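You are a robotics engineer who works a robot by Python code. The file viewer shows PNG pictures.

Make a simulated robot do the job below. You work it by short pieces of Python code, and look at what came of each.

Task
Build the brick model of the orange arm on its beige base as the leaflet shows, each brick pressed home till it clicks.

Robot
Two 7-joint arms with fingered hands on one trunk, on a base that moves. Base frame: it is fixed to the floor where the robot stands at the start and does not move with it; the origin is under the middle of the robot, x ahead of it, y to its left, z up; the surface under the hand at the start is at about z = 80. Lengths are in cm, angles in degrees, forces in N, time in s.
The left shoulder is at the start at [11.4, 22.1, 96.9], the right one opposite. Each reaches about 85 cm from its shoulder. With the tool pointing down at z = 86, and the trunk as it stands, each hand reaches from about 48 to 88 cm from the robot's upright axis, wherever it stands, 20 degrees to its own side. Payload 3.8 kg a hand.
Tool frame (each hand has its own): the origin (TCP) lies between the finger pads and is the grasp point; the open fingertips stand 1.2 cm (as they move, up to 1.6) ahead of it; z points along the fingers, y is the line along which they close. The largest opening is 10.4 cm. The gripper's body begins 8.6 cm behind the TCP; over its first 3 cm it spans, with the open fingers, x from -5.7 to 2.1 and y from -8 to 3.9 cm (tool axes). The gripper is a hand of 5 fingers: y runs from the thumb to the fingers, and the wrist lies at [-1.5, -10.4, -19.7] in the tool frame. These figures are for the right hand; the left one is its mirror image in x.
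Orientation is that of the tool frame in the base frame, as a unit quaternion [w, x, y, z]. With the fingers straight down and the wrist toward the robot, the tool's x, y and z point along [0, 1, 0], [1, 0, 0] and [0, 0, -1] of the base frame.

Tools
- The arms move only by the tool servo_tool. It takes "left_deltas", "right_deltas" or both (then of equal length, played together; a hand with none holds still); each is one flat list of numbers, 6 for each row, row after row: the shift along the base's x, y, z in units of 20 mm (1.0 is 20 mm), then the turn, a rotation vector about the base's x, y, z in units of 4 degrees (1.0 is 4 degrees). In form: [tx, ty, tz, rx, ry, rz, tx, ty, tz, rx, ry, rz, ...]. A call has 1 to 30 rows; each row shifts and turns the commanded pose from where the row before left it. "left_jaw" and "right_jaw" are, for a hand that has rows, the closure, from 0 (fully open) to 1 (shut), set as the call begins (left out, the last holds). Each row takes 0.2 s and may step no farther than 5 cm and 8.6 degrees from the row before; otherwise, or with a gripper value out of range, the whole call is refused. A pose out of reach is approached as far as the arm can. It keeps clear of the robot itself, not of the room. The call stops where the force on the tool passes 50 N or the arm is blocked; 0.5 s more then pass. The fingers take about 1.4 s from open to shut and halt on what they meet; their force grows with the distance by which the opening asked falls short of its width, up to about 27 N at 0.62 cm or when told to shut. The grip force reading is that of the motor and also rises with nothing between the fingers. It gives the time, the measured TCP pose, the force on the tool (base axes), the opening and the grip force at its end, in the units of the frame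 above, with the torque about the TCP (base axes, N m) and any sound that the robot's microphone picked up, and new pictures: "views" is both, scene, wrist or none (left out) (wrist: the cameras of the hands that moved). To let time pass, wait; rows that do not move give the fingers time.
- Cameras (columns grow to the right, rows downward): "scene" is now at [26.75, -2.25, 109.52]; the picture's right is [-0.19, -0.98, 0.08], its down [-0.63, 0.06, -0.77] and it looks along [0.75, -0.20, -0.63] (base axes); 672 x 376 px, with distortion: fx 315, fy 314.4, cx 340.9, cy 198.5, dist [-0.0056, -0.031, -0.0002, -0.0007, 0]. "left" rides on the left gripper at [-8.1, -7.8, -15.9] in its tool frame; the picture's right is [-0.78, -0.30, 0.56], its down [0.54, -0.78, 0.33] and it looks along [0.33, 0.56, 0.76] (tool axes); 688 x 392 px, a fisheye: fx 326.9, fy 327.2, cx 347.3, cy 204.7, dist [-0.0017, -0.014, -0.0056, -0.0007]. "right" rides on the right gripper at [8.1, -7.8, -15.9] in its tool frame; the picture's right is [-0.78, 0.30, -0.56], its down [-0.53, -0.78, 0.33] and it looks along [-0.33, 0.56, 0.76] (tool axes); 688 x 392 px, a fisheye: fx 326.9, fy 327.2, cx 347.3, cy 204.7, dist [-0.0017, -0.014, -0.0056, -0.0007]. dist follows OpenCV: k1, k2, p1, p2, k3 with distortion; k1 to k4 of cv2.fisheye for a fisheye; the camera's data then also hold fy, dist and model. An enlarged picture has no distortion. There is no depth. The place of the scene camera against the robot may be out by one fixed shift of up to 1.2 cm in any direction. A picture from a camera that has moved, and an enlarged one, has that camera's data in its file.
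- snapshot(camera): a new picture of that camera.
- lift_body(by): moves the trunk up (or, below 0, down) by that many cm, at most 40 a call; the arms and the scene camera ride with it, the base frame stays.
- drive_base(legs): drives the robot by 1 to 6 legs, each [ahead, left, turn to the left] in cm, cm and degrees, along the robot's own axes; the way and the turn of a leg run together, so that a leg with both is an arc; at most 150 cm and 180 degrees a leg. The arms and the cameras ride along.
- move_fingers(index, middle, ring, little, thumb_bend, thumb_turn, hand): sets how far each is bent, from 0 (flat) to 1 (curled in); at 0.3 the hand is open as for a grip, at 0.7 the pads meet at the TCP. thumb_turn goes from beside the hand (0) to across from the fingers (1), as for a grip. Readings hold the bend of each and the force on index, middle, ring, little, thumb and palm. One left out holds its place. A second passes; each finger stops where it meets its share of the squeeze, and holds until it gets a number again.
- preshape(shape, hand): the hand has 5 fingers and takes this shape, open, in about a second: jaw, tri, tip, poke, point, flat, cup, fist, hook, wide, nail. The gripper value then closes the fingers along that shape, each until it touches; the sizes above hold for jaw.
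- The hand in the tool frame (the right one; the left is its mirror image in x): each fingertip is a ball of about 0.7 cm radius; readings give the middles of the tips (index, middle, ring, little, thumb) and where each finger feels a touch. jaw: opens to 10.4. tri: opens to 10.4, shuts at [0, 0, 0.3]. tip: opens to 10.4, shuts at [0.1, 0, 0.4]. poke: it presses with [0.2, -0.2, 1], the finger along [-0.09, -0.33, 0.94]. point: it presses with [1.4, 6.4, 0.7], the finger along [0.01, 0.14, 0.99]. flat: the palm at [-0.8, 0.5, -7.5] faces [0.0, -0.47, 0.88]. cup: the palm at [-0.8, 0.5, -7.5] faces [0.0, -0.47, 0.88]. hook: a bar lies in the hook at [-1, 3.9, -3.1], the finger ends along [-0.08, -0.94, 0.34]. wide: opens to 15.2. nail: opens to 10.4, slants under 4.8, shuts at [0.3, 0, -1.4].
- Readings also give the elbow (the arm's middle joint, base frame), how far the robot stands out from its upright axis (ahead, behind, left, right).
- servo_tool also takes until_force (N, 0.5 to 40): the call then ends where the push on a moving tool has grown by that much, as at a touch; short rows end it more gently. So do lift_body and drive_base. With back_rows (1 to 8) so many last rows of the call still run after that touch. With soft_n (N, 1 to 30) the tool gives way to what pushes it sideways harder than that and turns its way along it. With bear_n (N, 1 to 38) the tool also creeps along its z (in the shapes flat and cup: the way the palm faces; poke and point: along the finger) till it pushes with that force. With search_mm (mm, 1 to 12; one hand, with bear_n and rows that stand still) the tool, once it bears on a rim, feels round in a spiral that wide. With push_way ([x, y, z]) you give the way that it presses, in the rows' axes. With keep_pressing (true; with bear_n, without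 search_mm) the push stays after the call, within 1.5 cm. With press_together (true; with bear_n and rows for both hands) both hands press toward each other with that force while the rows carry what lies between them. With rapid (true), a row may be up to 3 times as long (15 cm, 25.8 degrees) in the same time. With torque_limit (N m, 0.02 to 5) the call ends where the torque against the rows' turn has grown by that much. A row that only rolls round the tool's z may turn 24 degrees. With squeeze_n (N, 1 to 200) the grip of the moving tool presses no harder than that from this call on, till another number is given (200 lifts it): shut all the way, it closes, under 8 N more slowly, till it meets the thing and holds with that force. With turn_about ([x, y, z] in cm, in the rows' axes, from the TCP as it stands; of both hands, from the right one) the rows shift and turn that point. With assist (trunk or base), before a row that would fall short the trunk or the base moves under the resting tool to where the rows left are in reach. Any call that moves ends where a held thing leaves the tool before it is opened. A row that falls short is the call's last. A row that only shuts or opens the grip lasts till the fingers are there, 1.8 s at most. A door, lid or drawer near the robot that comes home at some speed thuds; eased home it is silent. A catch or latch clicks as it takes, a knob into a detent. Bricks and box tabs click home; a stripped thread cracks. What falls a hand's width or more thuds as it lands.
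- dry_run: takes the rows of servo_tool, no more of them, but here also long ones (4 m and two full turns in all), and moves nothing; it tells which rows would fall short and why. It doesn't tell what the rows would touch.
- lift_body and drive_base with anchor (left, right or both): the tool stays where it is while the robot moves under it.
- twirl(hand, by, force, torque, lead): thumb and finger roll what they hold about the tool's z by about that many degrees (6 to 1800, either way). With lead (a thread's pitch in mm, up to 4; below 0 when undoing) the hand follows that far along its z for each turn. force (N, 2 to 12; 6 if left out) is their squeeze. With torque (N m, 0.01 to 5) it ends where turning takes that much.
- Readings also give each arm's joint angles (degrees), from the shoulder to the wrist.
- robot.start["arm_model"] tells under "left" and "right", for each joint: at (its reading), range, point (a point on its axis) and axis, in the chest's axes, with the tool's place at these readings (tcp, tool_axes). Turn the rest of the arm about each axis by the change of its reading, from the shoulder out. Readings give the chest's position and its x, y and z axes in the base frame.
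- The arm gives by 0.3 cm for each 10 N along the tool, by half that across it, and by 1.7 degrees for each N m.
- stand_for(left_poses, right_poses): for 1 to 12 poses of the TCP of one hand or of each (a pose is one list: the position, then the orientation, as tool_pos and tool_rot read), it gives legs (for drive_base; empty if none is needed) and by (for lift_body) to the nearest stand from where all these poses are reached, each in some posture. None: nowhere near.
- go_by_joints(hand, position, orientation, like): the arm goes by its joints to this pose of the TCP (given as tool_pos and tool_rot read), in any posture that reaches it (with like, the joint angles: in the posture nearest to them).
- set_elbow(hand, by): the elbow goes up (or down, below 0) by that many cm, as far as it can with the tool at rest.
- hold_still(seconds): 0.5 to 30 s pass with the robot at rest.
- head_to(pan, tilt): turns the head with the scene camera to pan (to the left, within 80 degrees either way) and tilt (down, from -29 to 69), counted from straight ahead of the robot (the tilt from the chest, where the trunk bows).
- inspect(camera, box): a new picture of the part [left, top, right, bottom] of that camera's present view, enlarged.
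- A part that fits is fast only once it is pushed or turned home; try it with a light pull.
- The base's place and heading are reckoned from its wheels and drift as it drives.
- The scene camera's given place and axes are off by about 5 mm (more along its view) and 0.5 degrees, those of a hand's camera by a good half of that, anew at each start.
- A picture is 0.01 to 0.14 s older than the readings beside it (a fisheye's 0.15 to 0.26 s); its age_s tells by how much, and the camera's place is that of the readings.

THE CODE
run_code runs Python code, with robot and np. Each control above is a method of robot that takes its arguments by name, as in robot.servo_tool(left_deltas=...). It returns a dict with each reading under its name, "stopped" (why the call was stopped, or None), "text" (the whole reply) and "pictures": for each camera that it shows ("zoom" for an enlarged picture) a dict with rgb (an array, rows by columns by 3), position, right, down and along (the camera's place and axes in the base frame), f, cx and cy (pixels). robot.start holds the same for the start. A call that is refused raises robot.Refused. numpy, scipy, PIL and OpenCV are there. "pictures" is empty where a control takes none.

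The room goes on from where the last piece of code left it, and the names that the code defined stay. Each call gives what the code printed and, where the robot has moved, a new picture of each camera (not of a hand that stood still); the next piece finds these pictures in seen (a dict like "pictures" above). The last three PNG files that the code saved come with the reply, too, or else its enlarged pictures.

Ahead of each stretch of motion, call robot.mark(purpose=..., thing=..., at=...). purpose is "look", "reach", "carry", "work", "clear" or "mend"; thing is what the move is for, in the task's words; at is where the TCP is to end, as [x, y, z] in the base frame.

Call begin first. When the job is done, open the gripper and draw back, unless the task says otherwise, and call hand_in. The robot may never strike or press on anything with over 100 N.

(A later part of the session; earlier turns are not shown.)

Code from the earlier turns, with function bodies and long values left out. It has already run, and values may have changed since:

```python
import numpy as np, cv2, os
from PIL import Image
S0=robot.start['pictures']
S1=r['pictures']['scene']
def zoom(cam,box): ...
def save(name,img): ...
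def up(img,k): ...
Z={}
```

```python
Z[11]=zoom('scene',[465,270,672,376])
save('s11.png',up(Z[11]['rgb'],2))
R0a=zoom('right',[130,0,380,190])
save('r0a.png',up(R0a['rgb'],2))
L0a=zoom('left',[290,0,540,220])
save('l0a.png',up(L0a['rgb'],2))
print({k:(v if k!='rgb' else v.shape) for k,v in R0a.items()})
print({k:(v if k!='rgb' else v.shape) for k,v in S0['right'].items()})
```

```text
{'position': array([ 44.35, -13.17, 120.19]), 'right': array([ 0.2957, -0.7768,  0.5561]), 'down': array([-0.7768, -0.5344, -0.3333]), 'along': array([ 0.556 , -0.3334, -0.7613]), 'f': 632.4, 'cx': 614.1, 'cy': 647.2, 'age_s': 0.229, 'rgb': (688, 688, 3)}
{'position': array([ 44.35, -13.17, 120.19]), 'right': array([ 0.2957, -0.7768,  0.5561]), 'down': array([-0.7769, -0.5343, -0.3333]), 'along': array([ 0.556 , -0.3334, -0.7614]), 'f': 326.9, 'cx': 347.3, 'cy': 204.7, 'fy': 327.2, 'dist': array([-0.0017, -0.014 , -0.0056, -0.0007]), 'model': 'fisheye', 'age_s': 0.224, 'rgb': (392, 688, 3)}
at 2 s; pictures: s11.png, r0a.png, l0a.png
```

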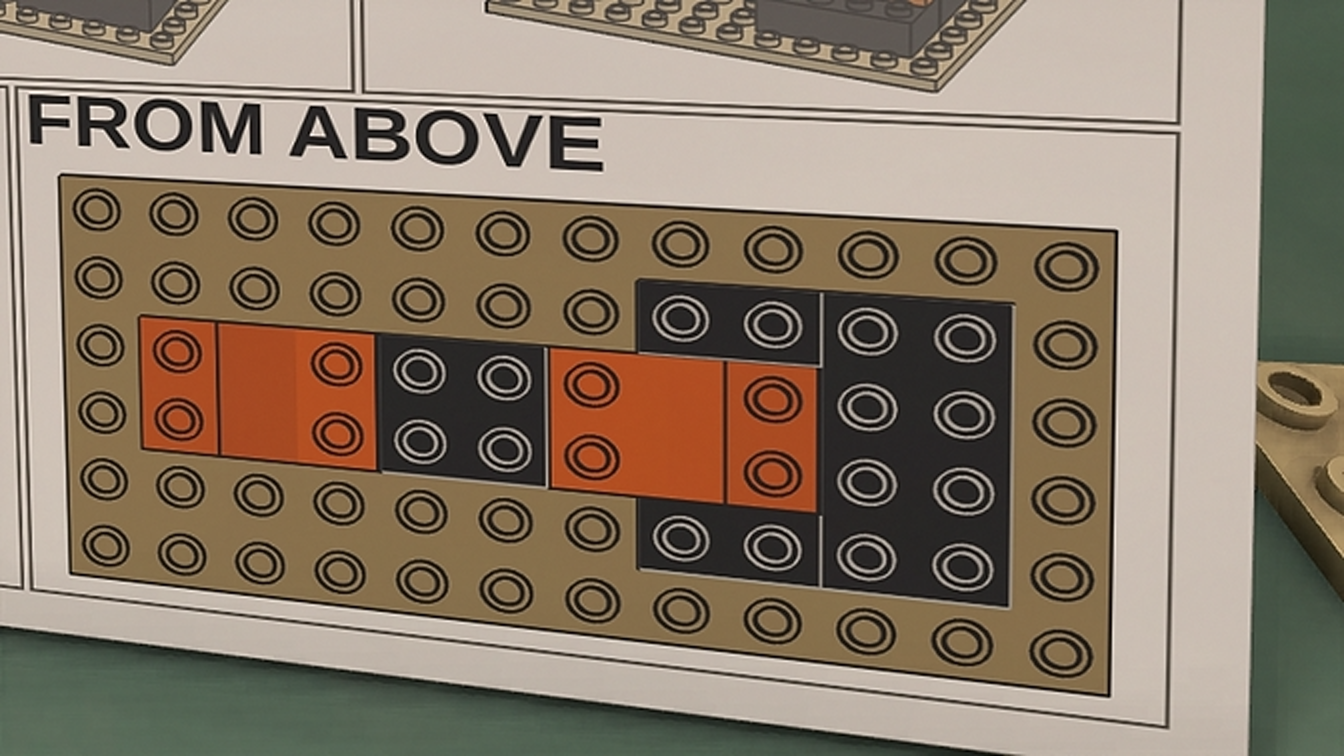

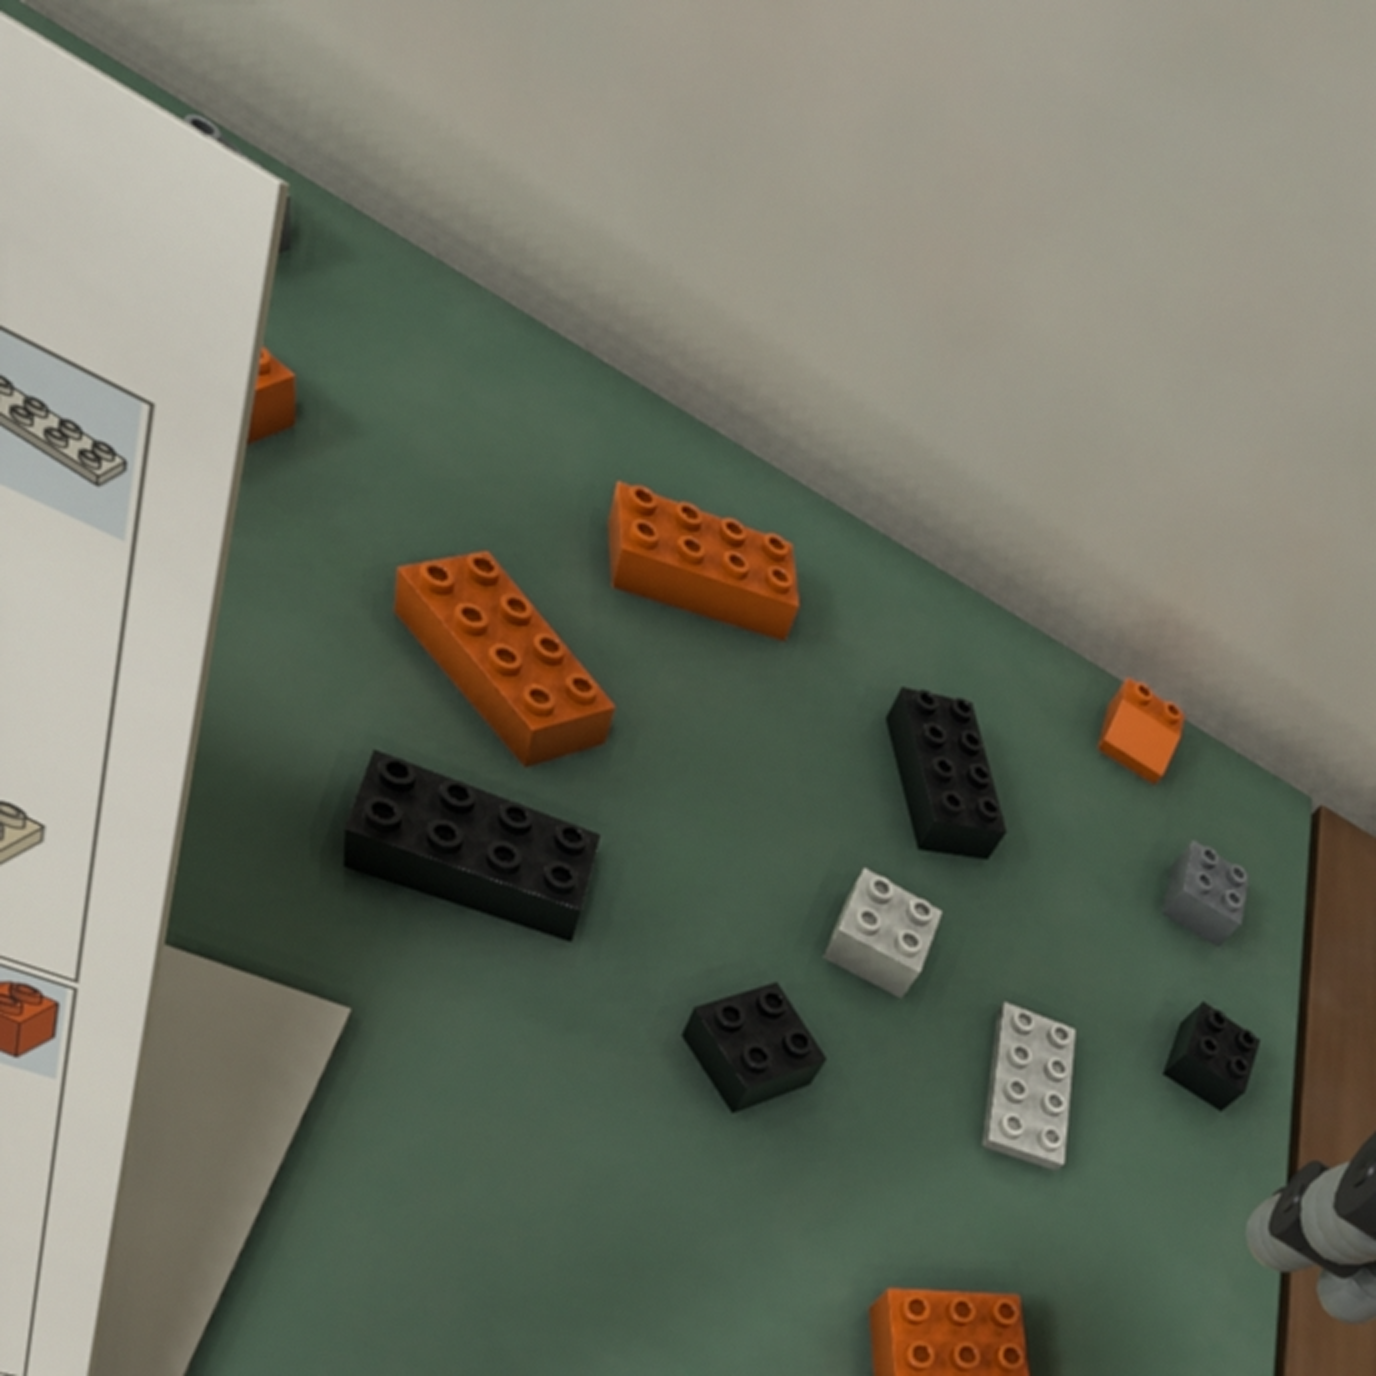

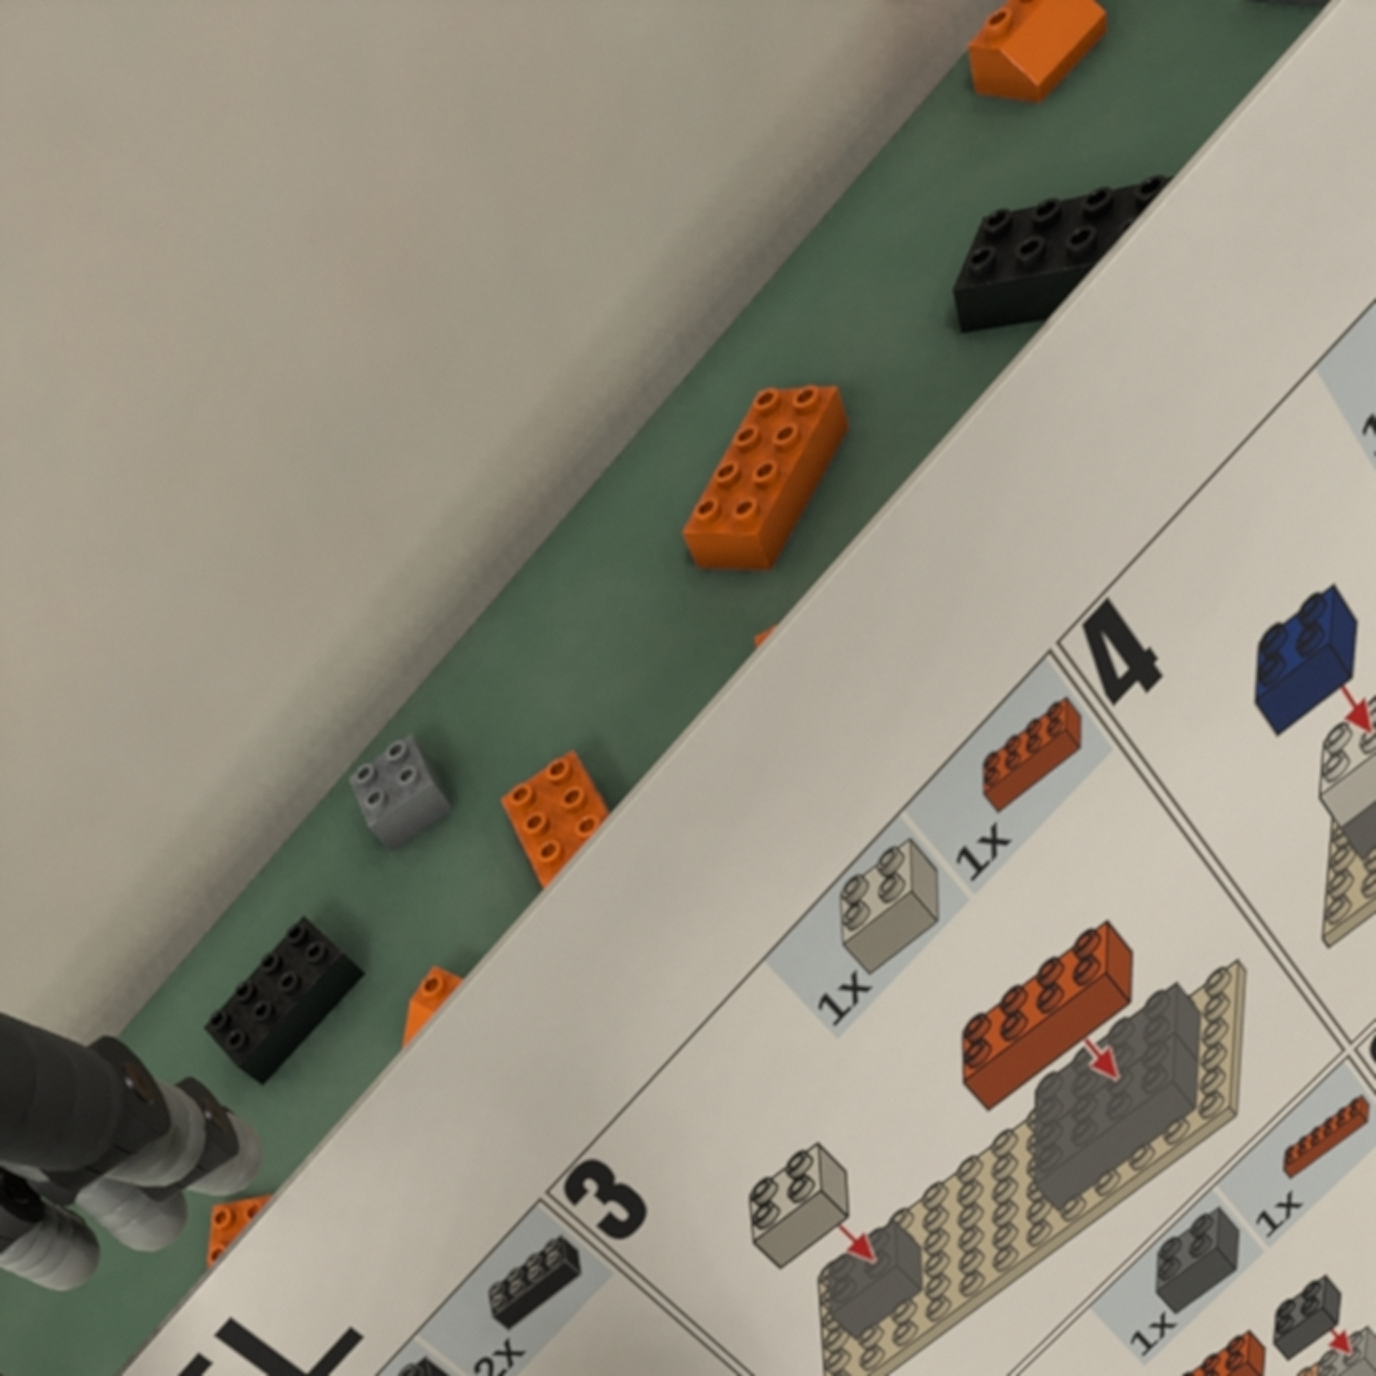

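```python
lib = r'''
import numpy as np, cv2
from PIL import Image
from scipy.spatial.transform import Rotation as Rot
from scipy.optimize import least_squares
def camR(c):
    M=np.array([c['right'],c['down'],c['along']],float)
    U,_,V=np.linalg.svd(M); return U@V
def proj(c,P):
    P=np.asarray(P,float); sh=P.shape[:-1]
    Q=(P.reshape(-1,3)-c['position'])@camR(c).T
    f=c['f']; fy=c.get('fy',f); m=c.get('model')
    if m=='fisheye':
        r=np.hypot(Q[:,0],Q[:,1])+1e-12; th=np.arctan2(r,Q[:,2]); k=c['dist']
        td=th*(1+k[0]*th**2+k[1]*th**4+k[2]*th**6+k[3]*th**8)
        x=Q[:,0]/r*td; y=Q[:,1]/r*td
        bad=th>1.4
    else:
        bad=Q[:,2]<1e-3
        z=np.where(bad,1e-3,Q[:,2]); x=Q[:,0]/z; y=Q[:,1]/z
        if m=='radial':
            k=c['dist']; r2=x*x+y*y; bad|=r2>2.2; s=1+k[0]*r2+k[1]*r2**2+k[4]*r2**3
            x,y=x*s+2*k[2]*x*y+k[3]*(r2+2*x*x), y*s+k[2]*(r2+2*y*y)+2*k[3]*x*y
    o=np.stack([f*x+c['cx'],fy*y+c['cy']],-1); o[bad]=-1e4
    return o.reshape(sh+(2,))
def ray(c,uv):
    uv=np.asarray(uv,float).reshape(-1,2); f=c['f']; fy=c.get('fy',f); m=c.get('model')
    K=np.array([[f,0,c['cx']],[0,fy,c['cy']],[0,0,1]])
    if m=='fisheye': n=cv2.fisheye.undistortPoints(uv[:,None],K,np.asarray(c['dist'],float))[:,0]
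    elif m=='radial': n=cv2.undistortPoints(uv[:,None],K,np.asarray(c['dist'],float))[:,0]
    else: n=(uv-[c['cx'],c['cy']])/f
    d=np.c_[n,np.ones(len(n))]@camR(c)
    return d/np.linalg.norm(d,axis=1,keepdims=True)
def onz(c,uv,z):
    d=ray(c,uv); t=(z-c['position'][2])/d[:,2]
    return (c['position']+d*t[:,None]).squeeze()
def tri(*obs):
    A=np.zeros((3,3)); b=np.zeros(3); L=[]
    for c,uv in obs:
        d=ray(c,uv)[0]; M=np.eye(3)-np.outer(d,d); A+=M; b+=M@c['position']; L.append((M,c['position']))
    p=np.linalg.solve(A,b)
    return p,[float(np.linalg.norm(M@(p-o))) for M,o in L]
def ortho(c,z,x0,x1,y0,y1,s=20,grid=5):
    xs=np.arange(x1,x0,-1/s); ys=np.arange(y1,y0,-1/s)
    X,Y=np.meshgrid(xs,ys,indexing='ij')
    uv=proj(c,np.stack([X,Y,np.full_like(X,z)],-1)).astype(np.float32)
    im=cv2.remap(c['rgb'],uv[...,0],uv[...,1],cv2.INTER_CUBIC)
    if grid:
        o=im.copy()
        for x in np.arange(np.ceil(x0/grid)*grid,x1,grid):
            r=int(round((x1-x)*s)); cv2.line(o,(0,r),(im.shape[1],r),(255,255,0),1); cv2.putText(im,'%g'%x,(2,r-2),0,0.45,(255,255,0),1); cv2.putText(o,'%g'%x,(2,r-2),0,0.45,(255,255,0),1)
        for y in np.arange(np.ceil(y0/grid)*grid,y1,grid):
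            q=int(round((y1-y)*s)); cv2.line(o,(q,0),(q,im.shape[0]),(255,255,0),1); cv2.putText(im,'%g'%y,(q+2,12),0,0.45,(255,255,0),1); cv2.putText(o,'%g'%y,(q+2,12),0,0.45,(255,255,0),1)
        im=cv2.addWeighted(im,0.7,o,0.3,0)
    return im
def q2R(q): return Rot.from_quat([q[1],q[2],q[3],q[0]]).as_matrix()
def R2q(R):
    x,y,z,w=Rot.from_matrix(R).as_quat(); return [w,x,y,z]
'''
open('lib.py','w').write(lib); exec(lib)
np.set_printoptions(precision=2,suppress=True,linewidth=160)
sc,rc,lc=S0['scene'],S0['right'],S0['left']
# plate corners
for a,b in [((330,247),(141,235)),((439,206),(287,268)),((487,247),(281,340)),((369,306),(127,315))]:
    print('plate',tri((sc,a),(rc,b)))
print('leaf top right',tri((sc,(275,1)),(rc,(163,1)),(S1,(669,19))))
print('leaf bot right',tri((sc,(332,299)),(rc,(106,282))))
print('leaf top left', tri((S1,(205,85)),(lc,(205,370))))
print('table corner',tri((sc,(365,97)),(rc,(368,86))))
save('o1.png',ortho(rc,80,35,100,-40,40,15))
save('o2.png',ortho(lc,81,35,100,-30,50,15))
save('o3.png',ortho(sc,80,35,100,-40,40,15))
```

```text
plate (array([52.43, -7.71, 80.49]), [0.5595902586036855, 0.559590258603696])
plate (array([ 59.41, -26.24,  79.21]), [0.25956544354475647, 0.25956544354475714])
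plate (array([ 50.01, -28.92,  79.8 ]), [0.017968625737673764, 0.017968625737680603])
plate (array([ 43.53, -10.55,  80.72]), [0.246274194710116, 0.24627419471011028])
leaf top right (array([ 59.71,  -2.6 , 105.46]), [0.680984480340909, 0.7708143232553145, 0.14062507488006243])
leaf bot right (array([45.31, -6.77, 80.33]), [0.5111959868719682, 0.5111959868719665])
leaf top left (array([ 48.13,  38.27, 105.33]), [0.5562064404130669, 0.556206440413068])
table corner (array([105.18, -26.31,  78.17]), [0.47061306757236254, 0.47061306757235966])
at 2 s; pictures: o1.png, o2.png, o3.png
```

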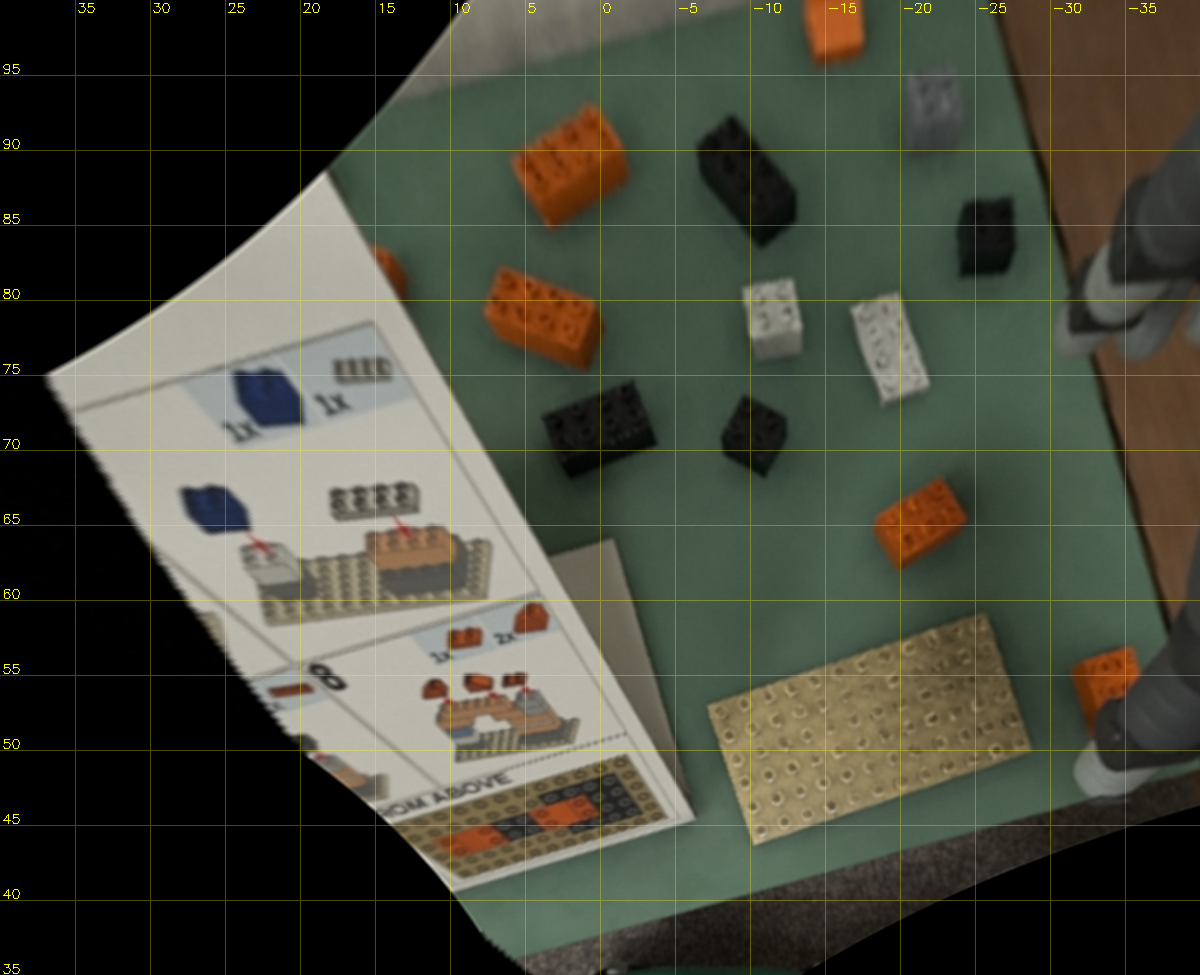

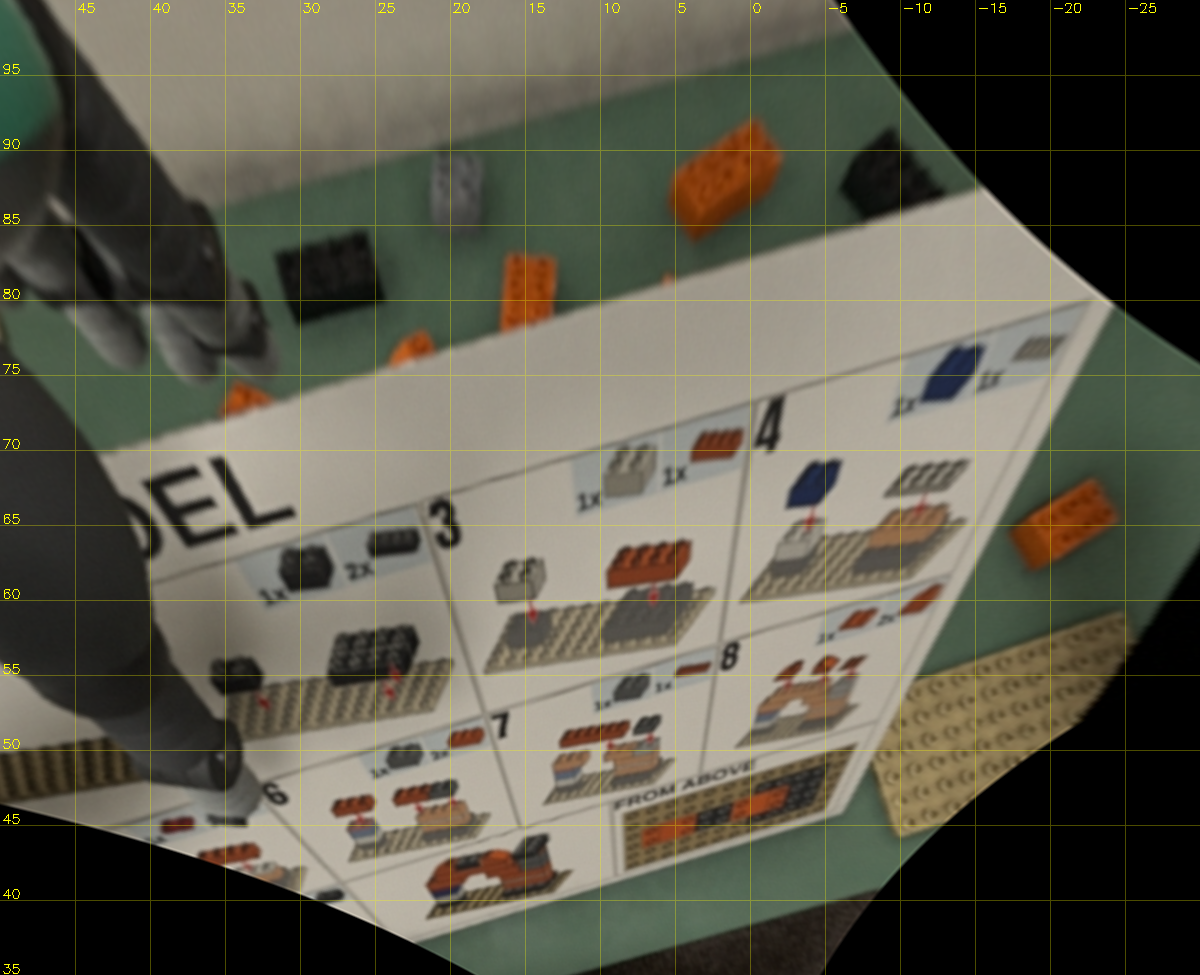

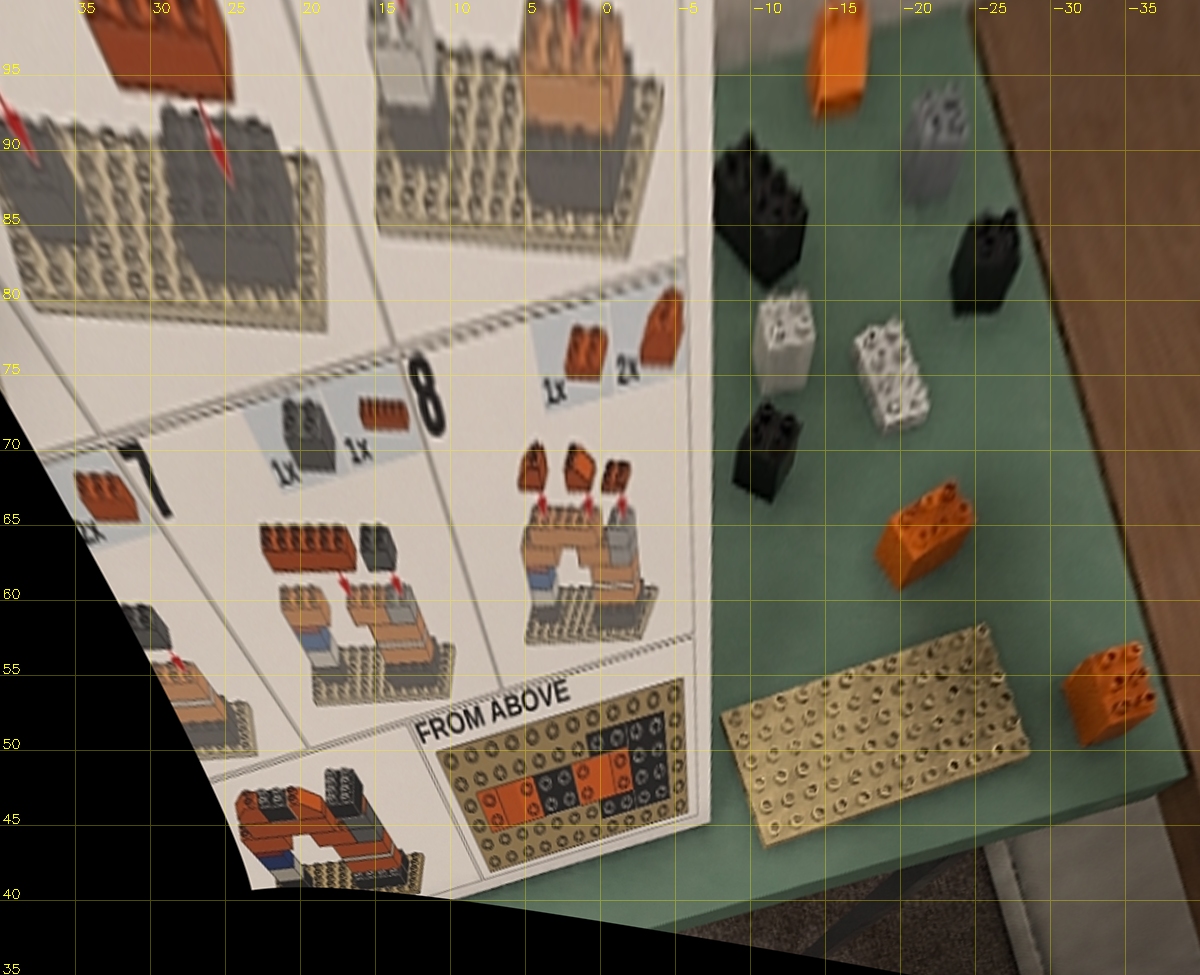

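```python
import time
robot.mark(purpose='look', thing='room for the base at the table', at=[52.2,-21.2,104.3])
r=robot.head_to(pan=0, tilt=60)
S2=r['pictures']['scene']
print({k:(v if k!='rgb' else v.shape) for k,v in S2.items()})
save('d.png',up(S2['rgb'],2))
```

```text
{'position': array([ 21.27,   0.01, 104.19]), 'right': array([ 0., -1., -0.]), 'down': array([-0.99, -0.  , -0.15]), 'along': array([ 0.15,  0.  , -0.99]), 'f': 315.0, 'cx': 340.9, 'cy': 198.5, 'fy': 314.4, 'dist': array([-0.01, -0.03, -0.  , -0.  ,  0.  ]), 'model': 'radial', 'age_s': 0.031, 'rgb': (376, 672, 3)}
at 3 s; pictures: scene, d.png
```

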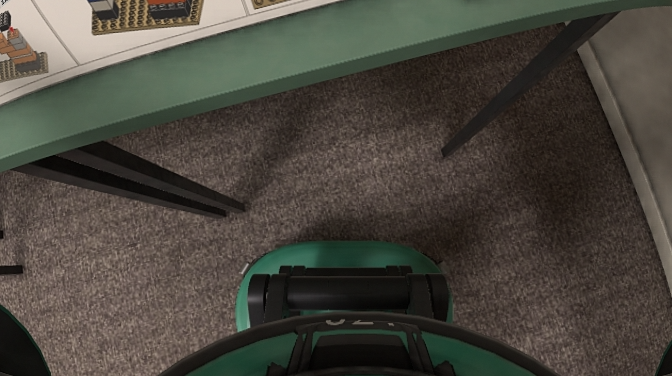

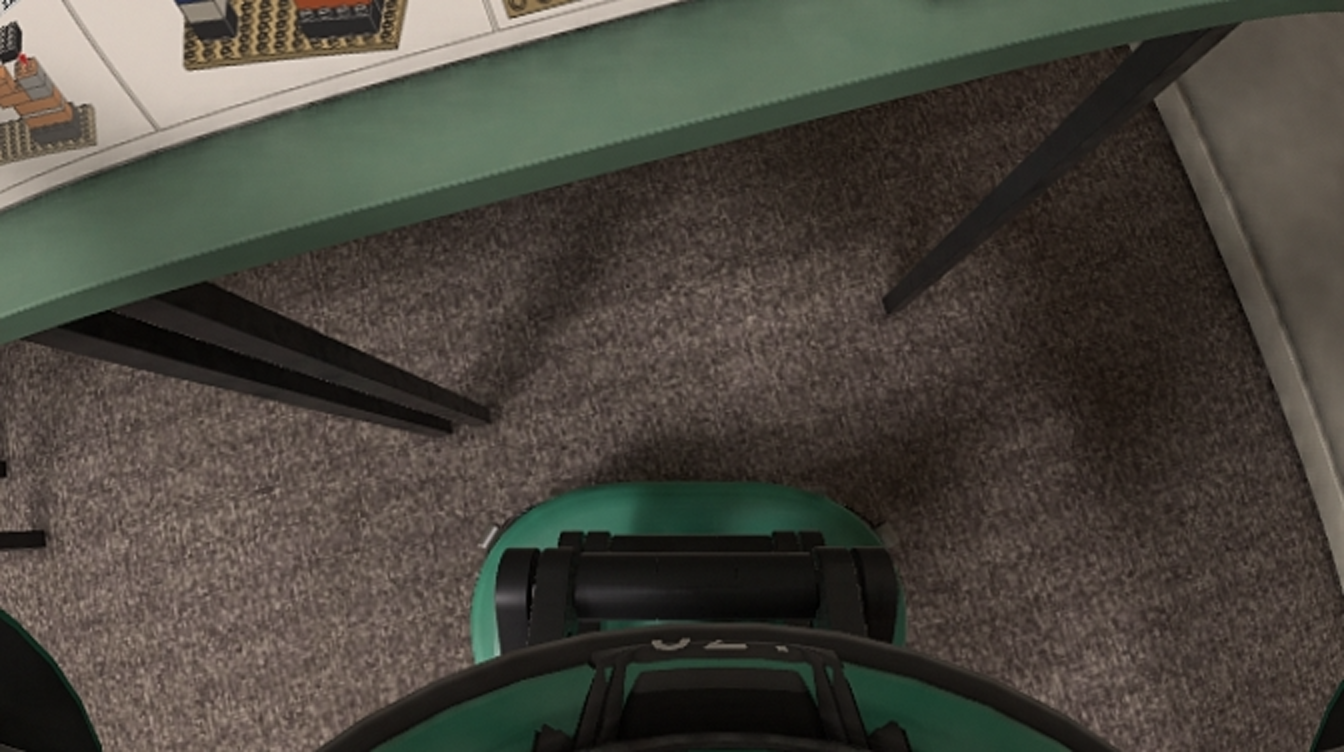

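```python
print('left leg',onz(S2,(245,208),0),'right leg',onz(S2,(443,155),0))
for z in (15,25,35): print('base front',z,onz(S2,(345,241),z),onz(S2,(236,305),z),onz(S2,(453,305),z))
for z in (40,50,60): print('knee',z,onz(S2,(345,267),z),onz(S2,(345,276),z),onz(S2,(248,280),z))
for z in (88,92,96): print('chest',z,onz(S2,(345,312),z))
print('table edge',onz(S2,[(0,157),(200,99),(400,47),(600,3)],80))
print('skirting',onz(S2,[(580,50),(630,190),(668,300)],0))
print('leaf bottom',onz(S2,[(0,104),(200,38),(340,2)],80))
def Rtool(yaw,tilt=0,roll=0):
    # yaw: heading of tool y; tilt: about tool x (fingers' side), roll: about tool y
    R0=np.array([[0,1,0],[1,0,0],[0,0,-1.]]).T
    return Rot.from_euler('z',yaw,degrees=True).as_matrix()@R0@Rot.from_euler('x',tilt,degrees=True).as_matrix()@Rot.from_euler('y',roll,degrees=True).as_matrix()
def pose(p,yaw,tilt=0,roll=0): return [float(x) for x in list(p)+R2q(Rtool(yaw,tilt,roll))]
for nm,ps in [('plate',[pose([49.3,-11.8,81.5],19),pose([53,-23,93],19)]),
              ('plate+far',[pose([49.3,-11.8,81.5],19),pose([53,-23,93],19),pose([97,-15.5,81],15)]),
              ('behind',[pose([72.5,33.5,81],100)]),
              ('behind2',[pose([81,28,81],100),pose([49.3,-11.8,81.5],19)])]:
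    r=robot.stand_for(right_poses=ps); print(nm,r)
```

```text
left leg [33.29 32.05  0.  ] right leg [ 51.68 -34.74   0.  ]
base front 15 [22.28 -1.07 15.  ] [ 4.82 28.71 15.  ] [  4.91 -30.63  15.  ]
base front 25 [22.17 -0.95 25.  ] [ 6.67 25.49 25.  ] [  6.75 -27.19  25.  ]
base front 35 [22.06 -0.83 35.  ] [ 8.51 22.27 35.  ] [  8.58 -23.76  35.  ]
knee 40 [16.84 -0.77 40.  ] [15.08 -0.77 40.  ] [14.25 18.5  40.  ]
knee 50 [17.53 -0.65 50.  ] [16.05 -0.65 50.  ] [15.35 15.62 50.  ]
knee 60 [18.22 -0.53 60.  ] [17.01 -0.53 60.  ] [16.44 12.74 60.  ]
chest 88 [17.97 -0.19 88.  ]
chest 92 [18.78 -0.14 92.  ]
chest 96 [19.6  -0.09 96.  ]
table edge [[ 28.31  28.86  80.  ]
 [ 33.03  11.57  80.  ]
 [ 37.69  -4.9   80.  ]
 [ 42.75 -23.37  80.  ]]
skirting [[  92.35  -88.3     0.  ]
 [  39.71 -100.05    0.  ]
 [   1.74 -111.44    0.  ]]
leaf bottom [[33.17 30.02 80.  ]
 [38.56 11.99 80.  ]
 [41.95  0.14 80.  ]]
plate {'stopped': None, 'text': 'legs: []\nby: 0.0', 'legs': [], 'by': 0.0, 'pictures': {}}
plate+far {'stopped': None, 'text': 'legs: [[15.0, 0.0, 0.0], [0.0, 0.0, 90.0]]\nby: 10.0', 'legs': [[15.0, 0.0, 0.0], [0.0, 0.0, 90.0]], 'by': 10.0, 'pictures': {}}
behind {'stopped': None, 'text': 'legs: [[15.0, 7.5, 0.0], [0.0, 0.0, 30.0]]\nby: 0.0', 'legs': [[15.0, 7.5, 0.0], [0.0, 0.0, 30.0]], 'by': 0.0, 'pictures': {}}
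behind2 {'stopped': None, 'text': 'legs: [[7.5, 15.0, 0.0], [0.0, 0.0, 60.0]]\nby: 0.0', 'legs': [[7.5, 15.0, 0.0], [0.0, 0.0, 60.0]], 'by': 0.0, 'pictures': {}}
at 3 s; pictures: scene
```

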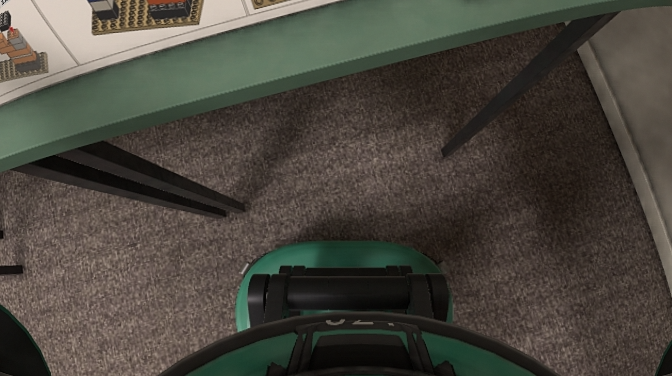

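```python
lib2=r'''
AM=robot.start['arm_model']
def rodr(ax,t):
    K=np.array([[0,-ax[2],ax[1]],[ax[2],0,-ax[0]],[-ax[1],ax[0],0]])
    return np.eye(3)+np.sin(t)*K+(1-np.cos(t))*K@K
class Arm:
    def __init__(s,h):
        m=AM[h]; s.h=h; s.q0=np.array(m['at']); s.rng=np.array(m['range']); s.pt=np.array(m['point'])
        s.ax=np.array(m['axis']); s.ax/=np.linalg.norm(s.ax,axis=1,keepdims=True)
        s.tcp=np.array(m['tcp']); U,_,V=np.linalg.svd(np.array(m['tool_axes']).T); s.Rt=U@V
    def fk(s,q):
        R=np.eye(3); t=np.zeros(3); P=[];A=[]
        for i in range(7):
            P.append(R@s.pt[i]+t); A.append(R@s.ax[i])
            Ri=rodr(s.ax[i],np.radians(q[i]-s.q0[i]))
            t=t+R@(s.pt[i]-Ri@s.pt[i]); R=R@Ri
        return R@s.tcp+t,R@s.Rt,np.array(P),np.array(A)
    def ik(s,p,R,q,n=60):
        q=np.array(q,float)
        for it in range(n):
            pp,RR,P,A=s.fk(q)
            e=np.r_[p-pp,20*Rot.from_matrix(R@RR.T).as_rotvec()]
            if np.linalg.norm(e)<0.02: break
            J=np.r_[np.cross(A,pp-P).T,20*A.T]
            for k in range(3):
                dq=np.degrees(J.T@np.linalg.solve(J@J.T+1.0*np.eye(6),e))
                lim=((q<=s.rng[:,0]+1e-6)&(dq<0))|((q>=s.rng[:,1]-1e-6)&(dq>0))
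                if not lim.any(): break
                J[:,lim]=0
            dq*=min(1,25/np.abs(dq).max())
            q=np.clip(q+dq,s.rng[:,0],s.rng[:,1])
        return q,np.linalg.norm(e)
ARM={h:Arm(h) for h in('left','right')}
'''
open('lib2.py','w').write(lib2); exec(lib2)
for h in ('right',):
    p,R,P,A=ARM[h].fk(np.zeros(7)); print(p);print(R);print(P);print(A)
    p,R,P,A=ARM[h].fk(ARM[h].q0); print(R.T@(P[5]-p),R.T@(P[6]-p),R.T@A[6])
st=robot.start
Cp=np.array(st['chest position']);CR=np.array(st['chest axes']).T
p,R,P,A=ARM['left'].fk(ARM['left'].q0); W=P@CR.T+Cp; print(W)
im=up(S1['rgb'],2).copy()
for w in W[3:6]:
    u=proj(S1,w); print(u,np.linalg.norm(w-S1['position']),(w-S1['position'])@S1['along']); cv2.circle(im,tuple((2*u).astype(int)),5,(255,0,0),-1)
save('d.png',im)
```

```text
[  0.47 -20.61 -84.03]
[[-0.   0.8 -0.6]
 [ 1.   0.  -0. ]
 [ 0.  -0.6 -0.8]]
[[  3.96 -15.21   0.01]
 [  3.96 -22.11   0.01]
 [  3.96 -22.11  -8.75]
 [  6.94 -22.11 -29.2 ]
 [  3.99 -22.12 -39.7 ]
 [  3.99 -22.12 -62.  ]
 [  3.99 -22.11 -67.5 ]]
[[ 0. -1.  0.]
 [-1.  0. -0.]
 [ 0.  0. -1.]
 [ 0. -1. -0.]
 [ 0.  0. -1.]
 [ 0. -1. -0.]
 [ 0.  0. -1.]]
[ -1.5  -10.44 -19.72] [ -1.5   -7.13 -15.32] [0.  0.6 0.8]
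[[ 11.48  15.25  97.07]
 [ 11.48  22.15  97.07]
 [ 16.68  29.18  97.66]
 [ 30.2   44.35 101.34]
 [ 34.67  38.96 109.7 ]
 [ 39.59  23.77 125.27]
 [ 42.9   23.77 120.87]]
[ 28.13 195.77] 39.95871361350473 27.787280523200003
[38.77 85.42] 34.423584965053394 23.471975138000005
[-10000. -10000.] 27.089178401319778 10.530324447399998
at 3 s; pictures: d.png
```

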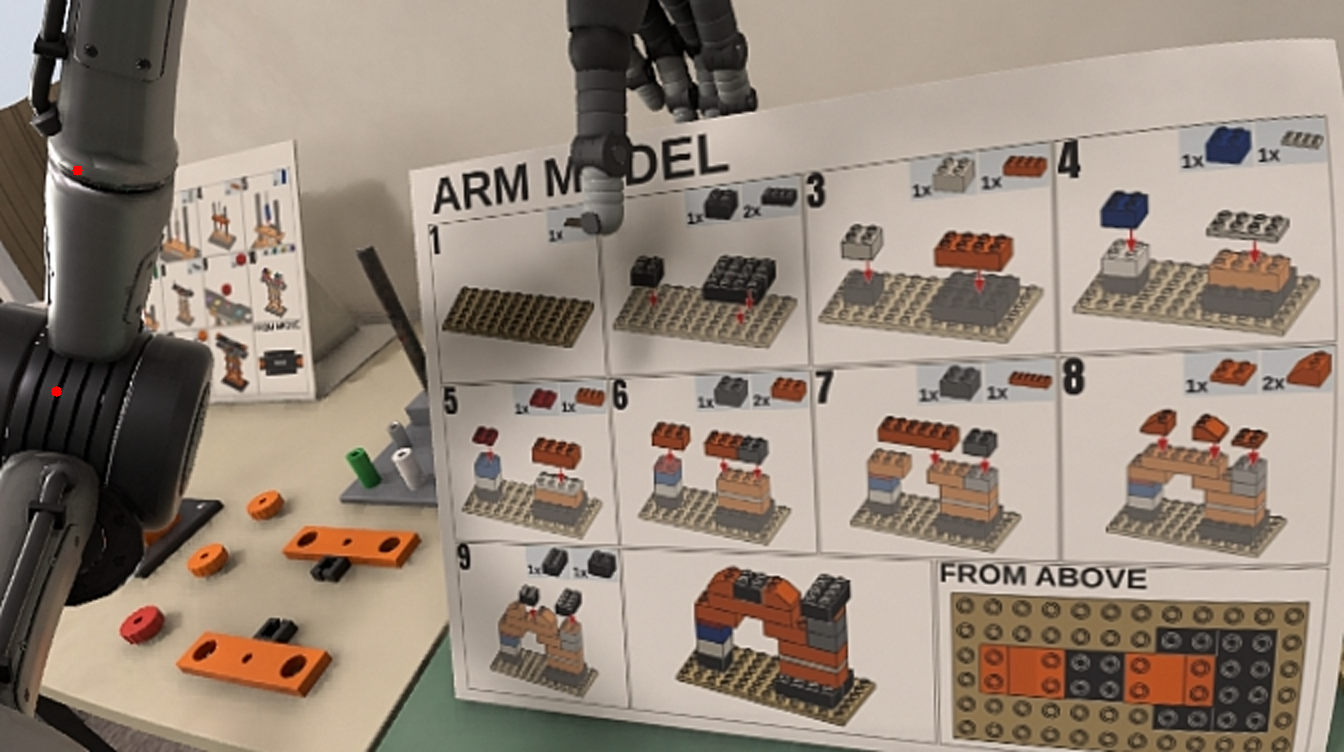

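```python
robot.mark(purpose='reach', thing='bricks beyond the leaflet', at=[52.2,-21.2,124.3])
r=robot.lift_body(by=20)
print(r['text'])
ST=r
```

```text
time: 6.0
left_tool_pos: [50.15, 22.26, 125.31]
left_tool_rot: [-0.001, 0.706, 0.708, -0.003]
left_ft_force: [-1.1, 0.0, 0.5]
left_torque: [0.0, 0.03, -0.01]
left_gripper_width: 10.37
left_grip_force: 0.2
left_shape: jaw
left_bend: [0.3, 0.3, 0.3, 0.3, 0.3, 0.97]
left_finger forces: [0.0, 0.0, 0.0, 0.0, 0.0, 0.0]
left_fingertips: [[-0.65, 5.8, 0.24], [1.06, 5.85, 0.38], [2.78, 6.02, 0.05], [4.23, 5.71, -1.88], [0.02, -5.95, 0.21]]
left_joint angles: [89.8, 43.1, -37.5, 101.3, 63.0, -113.5, 38.7]
left_elbow: [26.26, 40.81, 120.09]
right_tool_pos: [52.44, -21.39, 124.2]
right_tool_rot: [0.001, 0.707, 0.707, 0.001]
right_ft_force: [0.0, -0.1, 0.6]
right_torque: [0.01, 0.0, 0.0]
right_gripper_width: 10.37
right_grip_force: 0.1
right_shape: jaw
right_bend: [0.3, 0.3, 0.3, 0.3, 0.3, 0.97]
right_finger forces: [0.0, 0.0, 0.0, 0.1, 0.0, 0.0]
right_fingertips: [[0.62, 5.8, 0.31], [-1.15, 5.88, 0.3], [-2.76, 5.87, 0.0], [-4.31, 5.74, -1.96], [0.05, -5.86, 0.23]]
right_joint angles: [87.9, 39.3, -37.0, 98.2, 57.9, -112.3, 36.6]
right_elbow: [27.46, -38.95, 119.3]
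trunk travel left (down, up): [-27.5, 18.1]
robot x, y, heading: [-0.08, -0.16, 0.1]
stands out: [59.9, 31.6, 48.8, 47.2]
chest position: [-0.28, 0.08, 120.39]
chest axes: [[0.996, 0.0, -0.0895], [0.0, 1.0, 0.0], [0.0895, 0.0, 0.996]]
head pan, tilt: [0.1, 60.0]
at 6 s; pictures: scene, right, left
```

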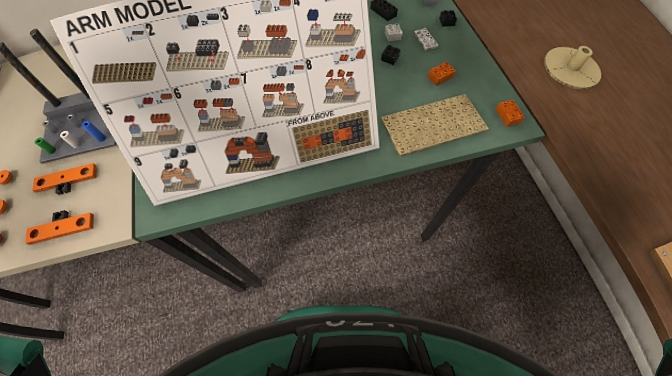

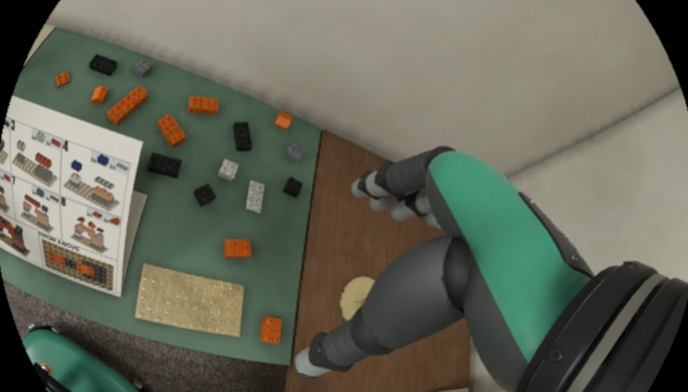

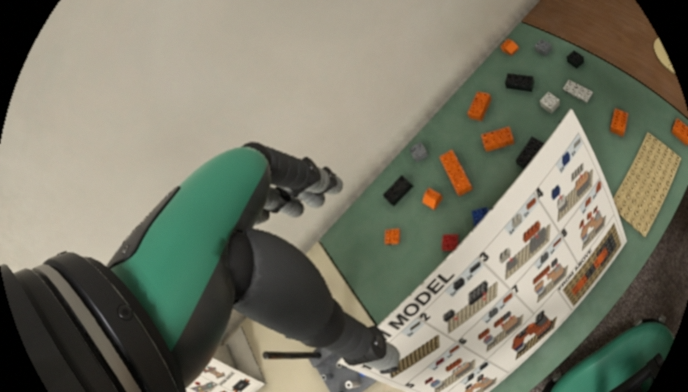

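```python
P1=dict(seen)
L1a=zoom('left',[370,130,520,270])
L1b=zoom('left',[460,25,610,175])
R1a=zoom('right',[45,40,195,190])
R1b=zoom('right',[170,85,320,235])
R1c=zoom('right',[130,220,290,360])
SC1=zoom('scene',[360,50,540,160])
save('a.png',up(L1a['rgb'],2))
save('o1.png',ortho(P1['left'],82,35,105,-40,45,15))
save('o2.png',ortho(P1['right'],82,35,105,-40,45,15))
```

```text
at 6 s; pictures: a.png, o1.png, o2.png
```

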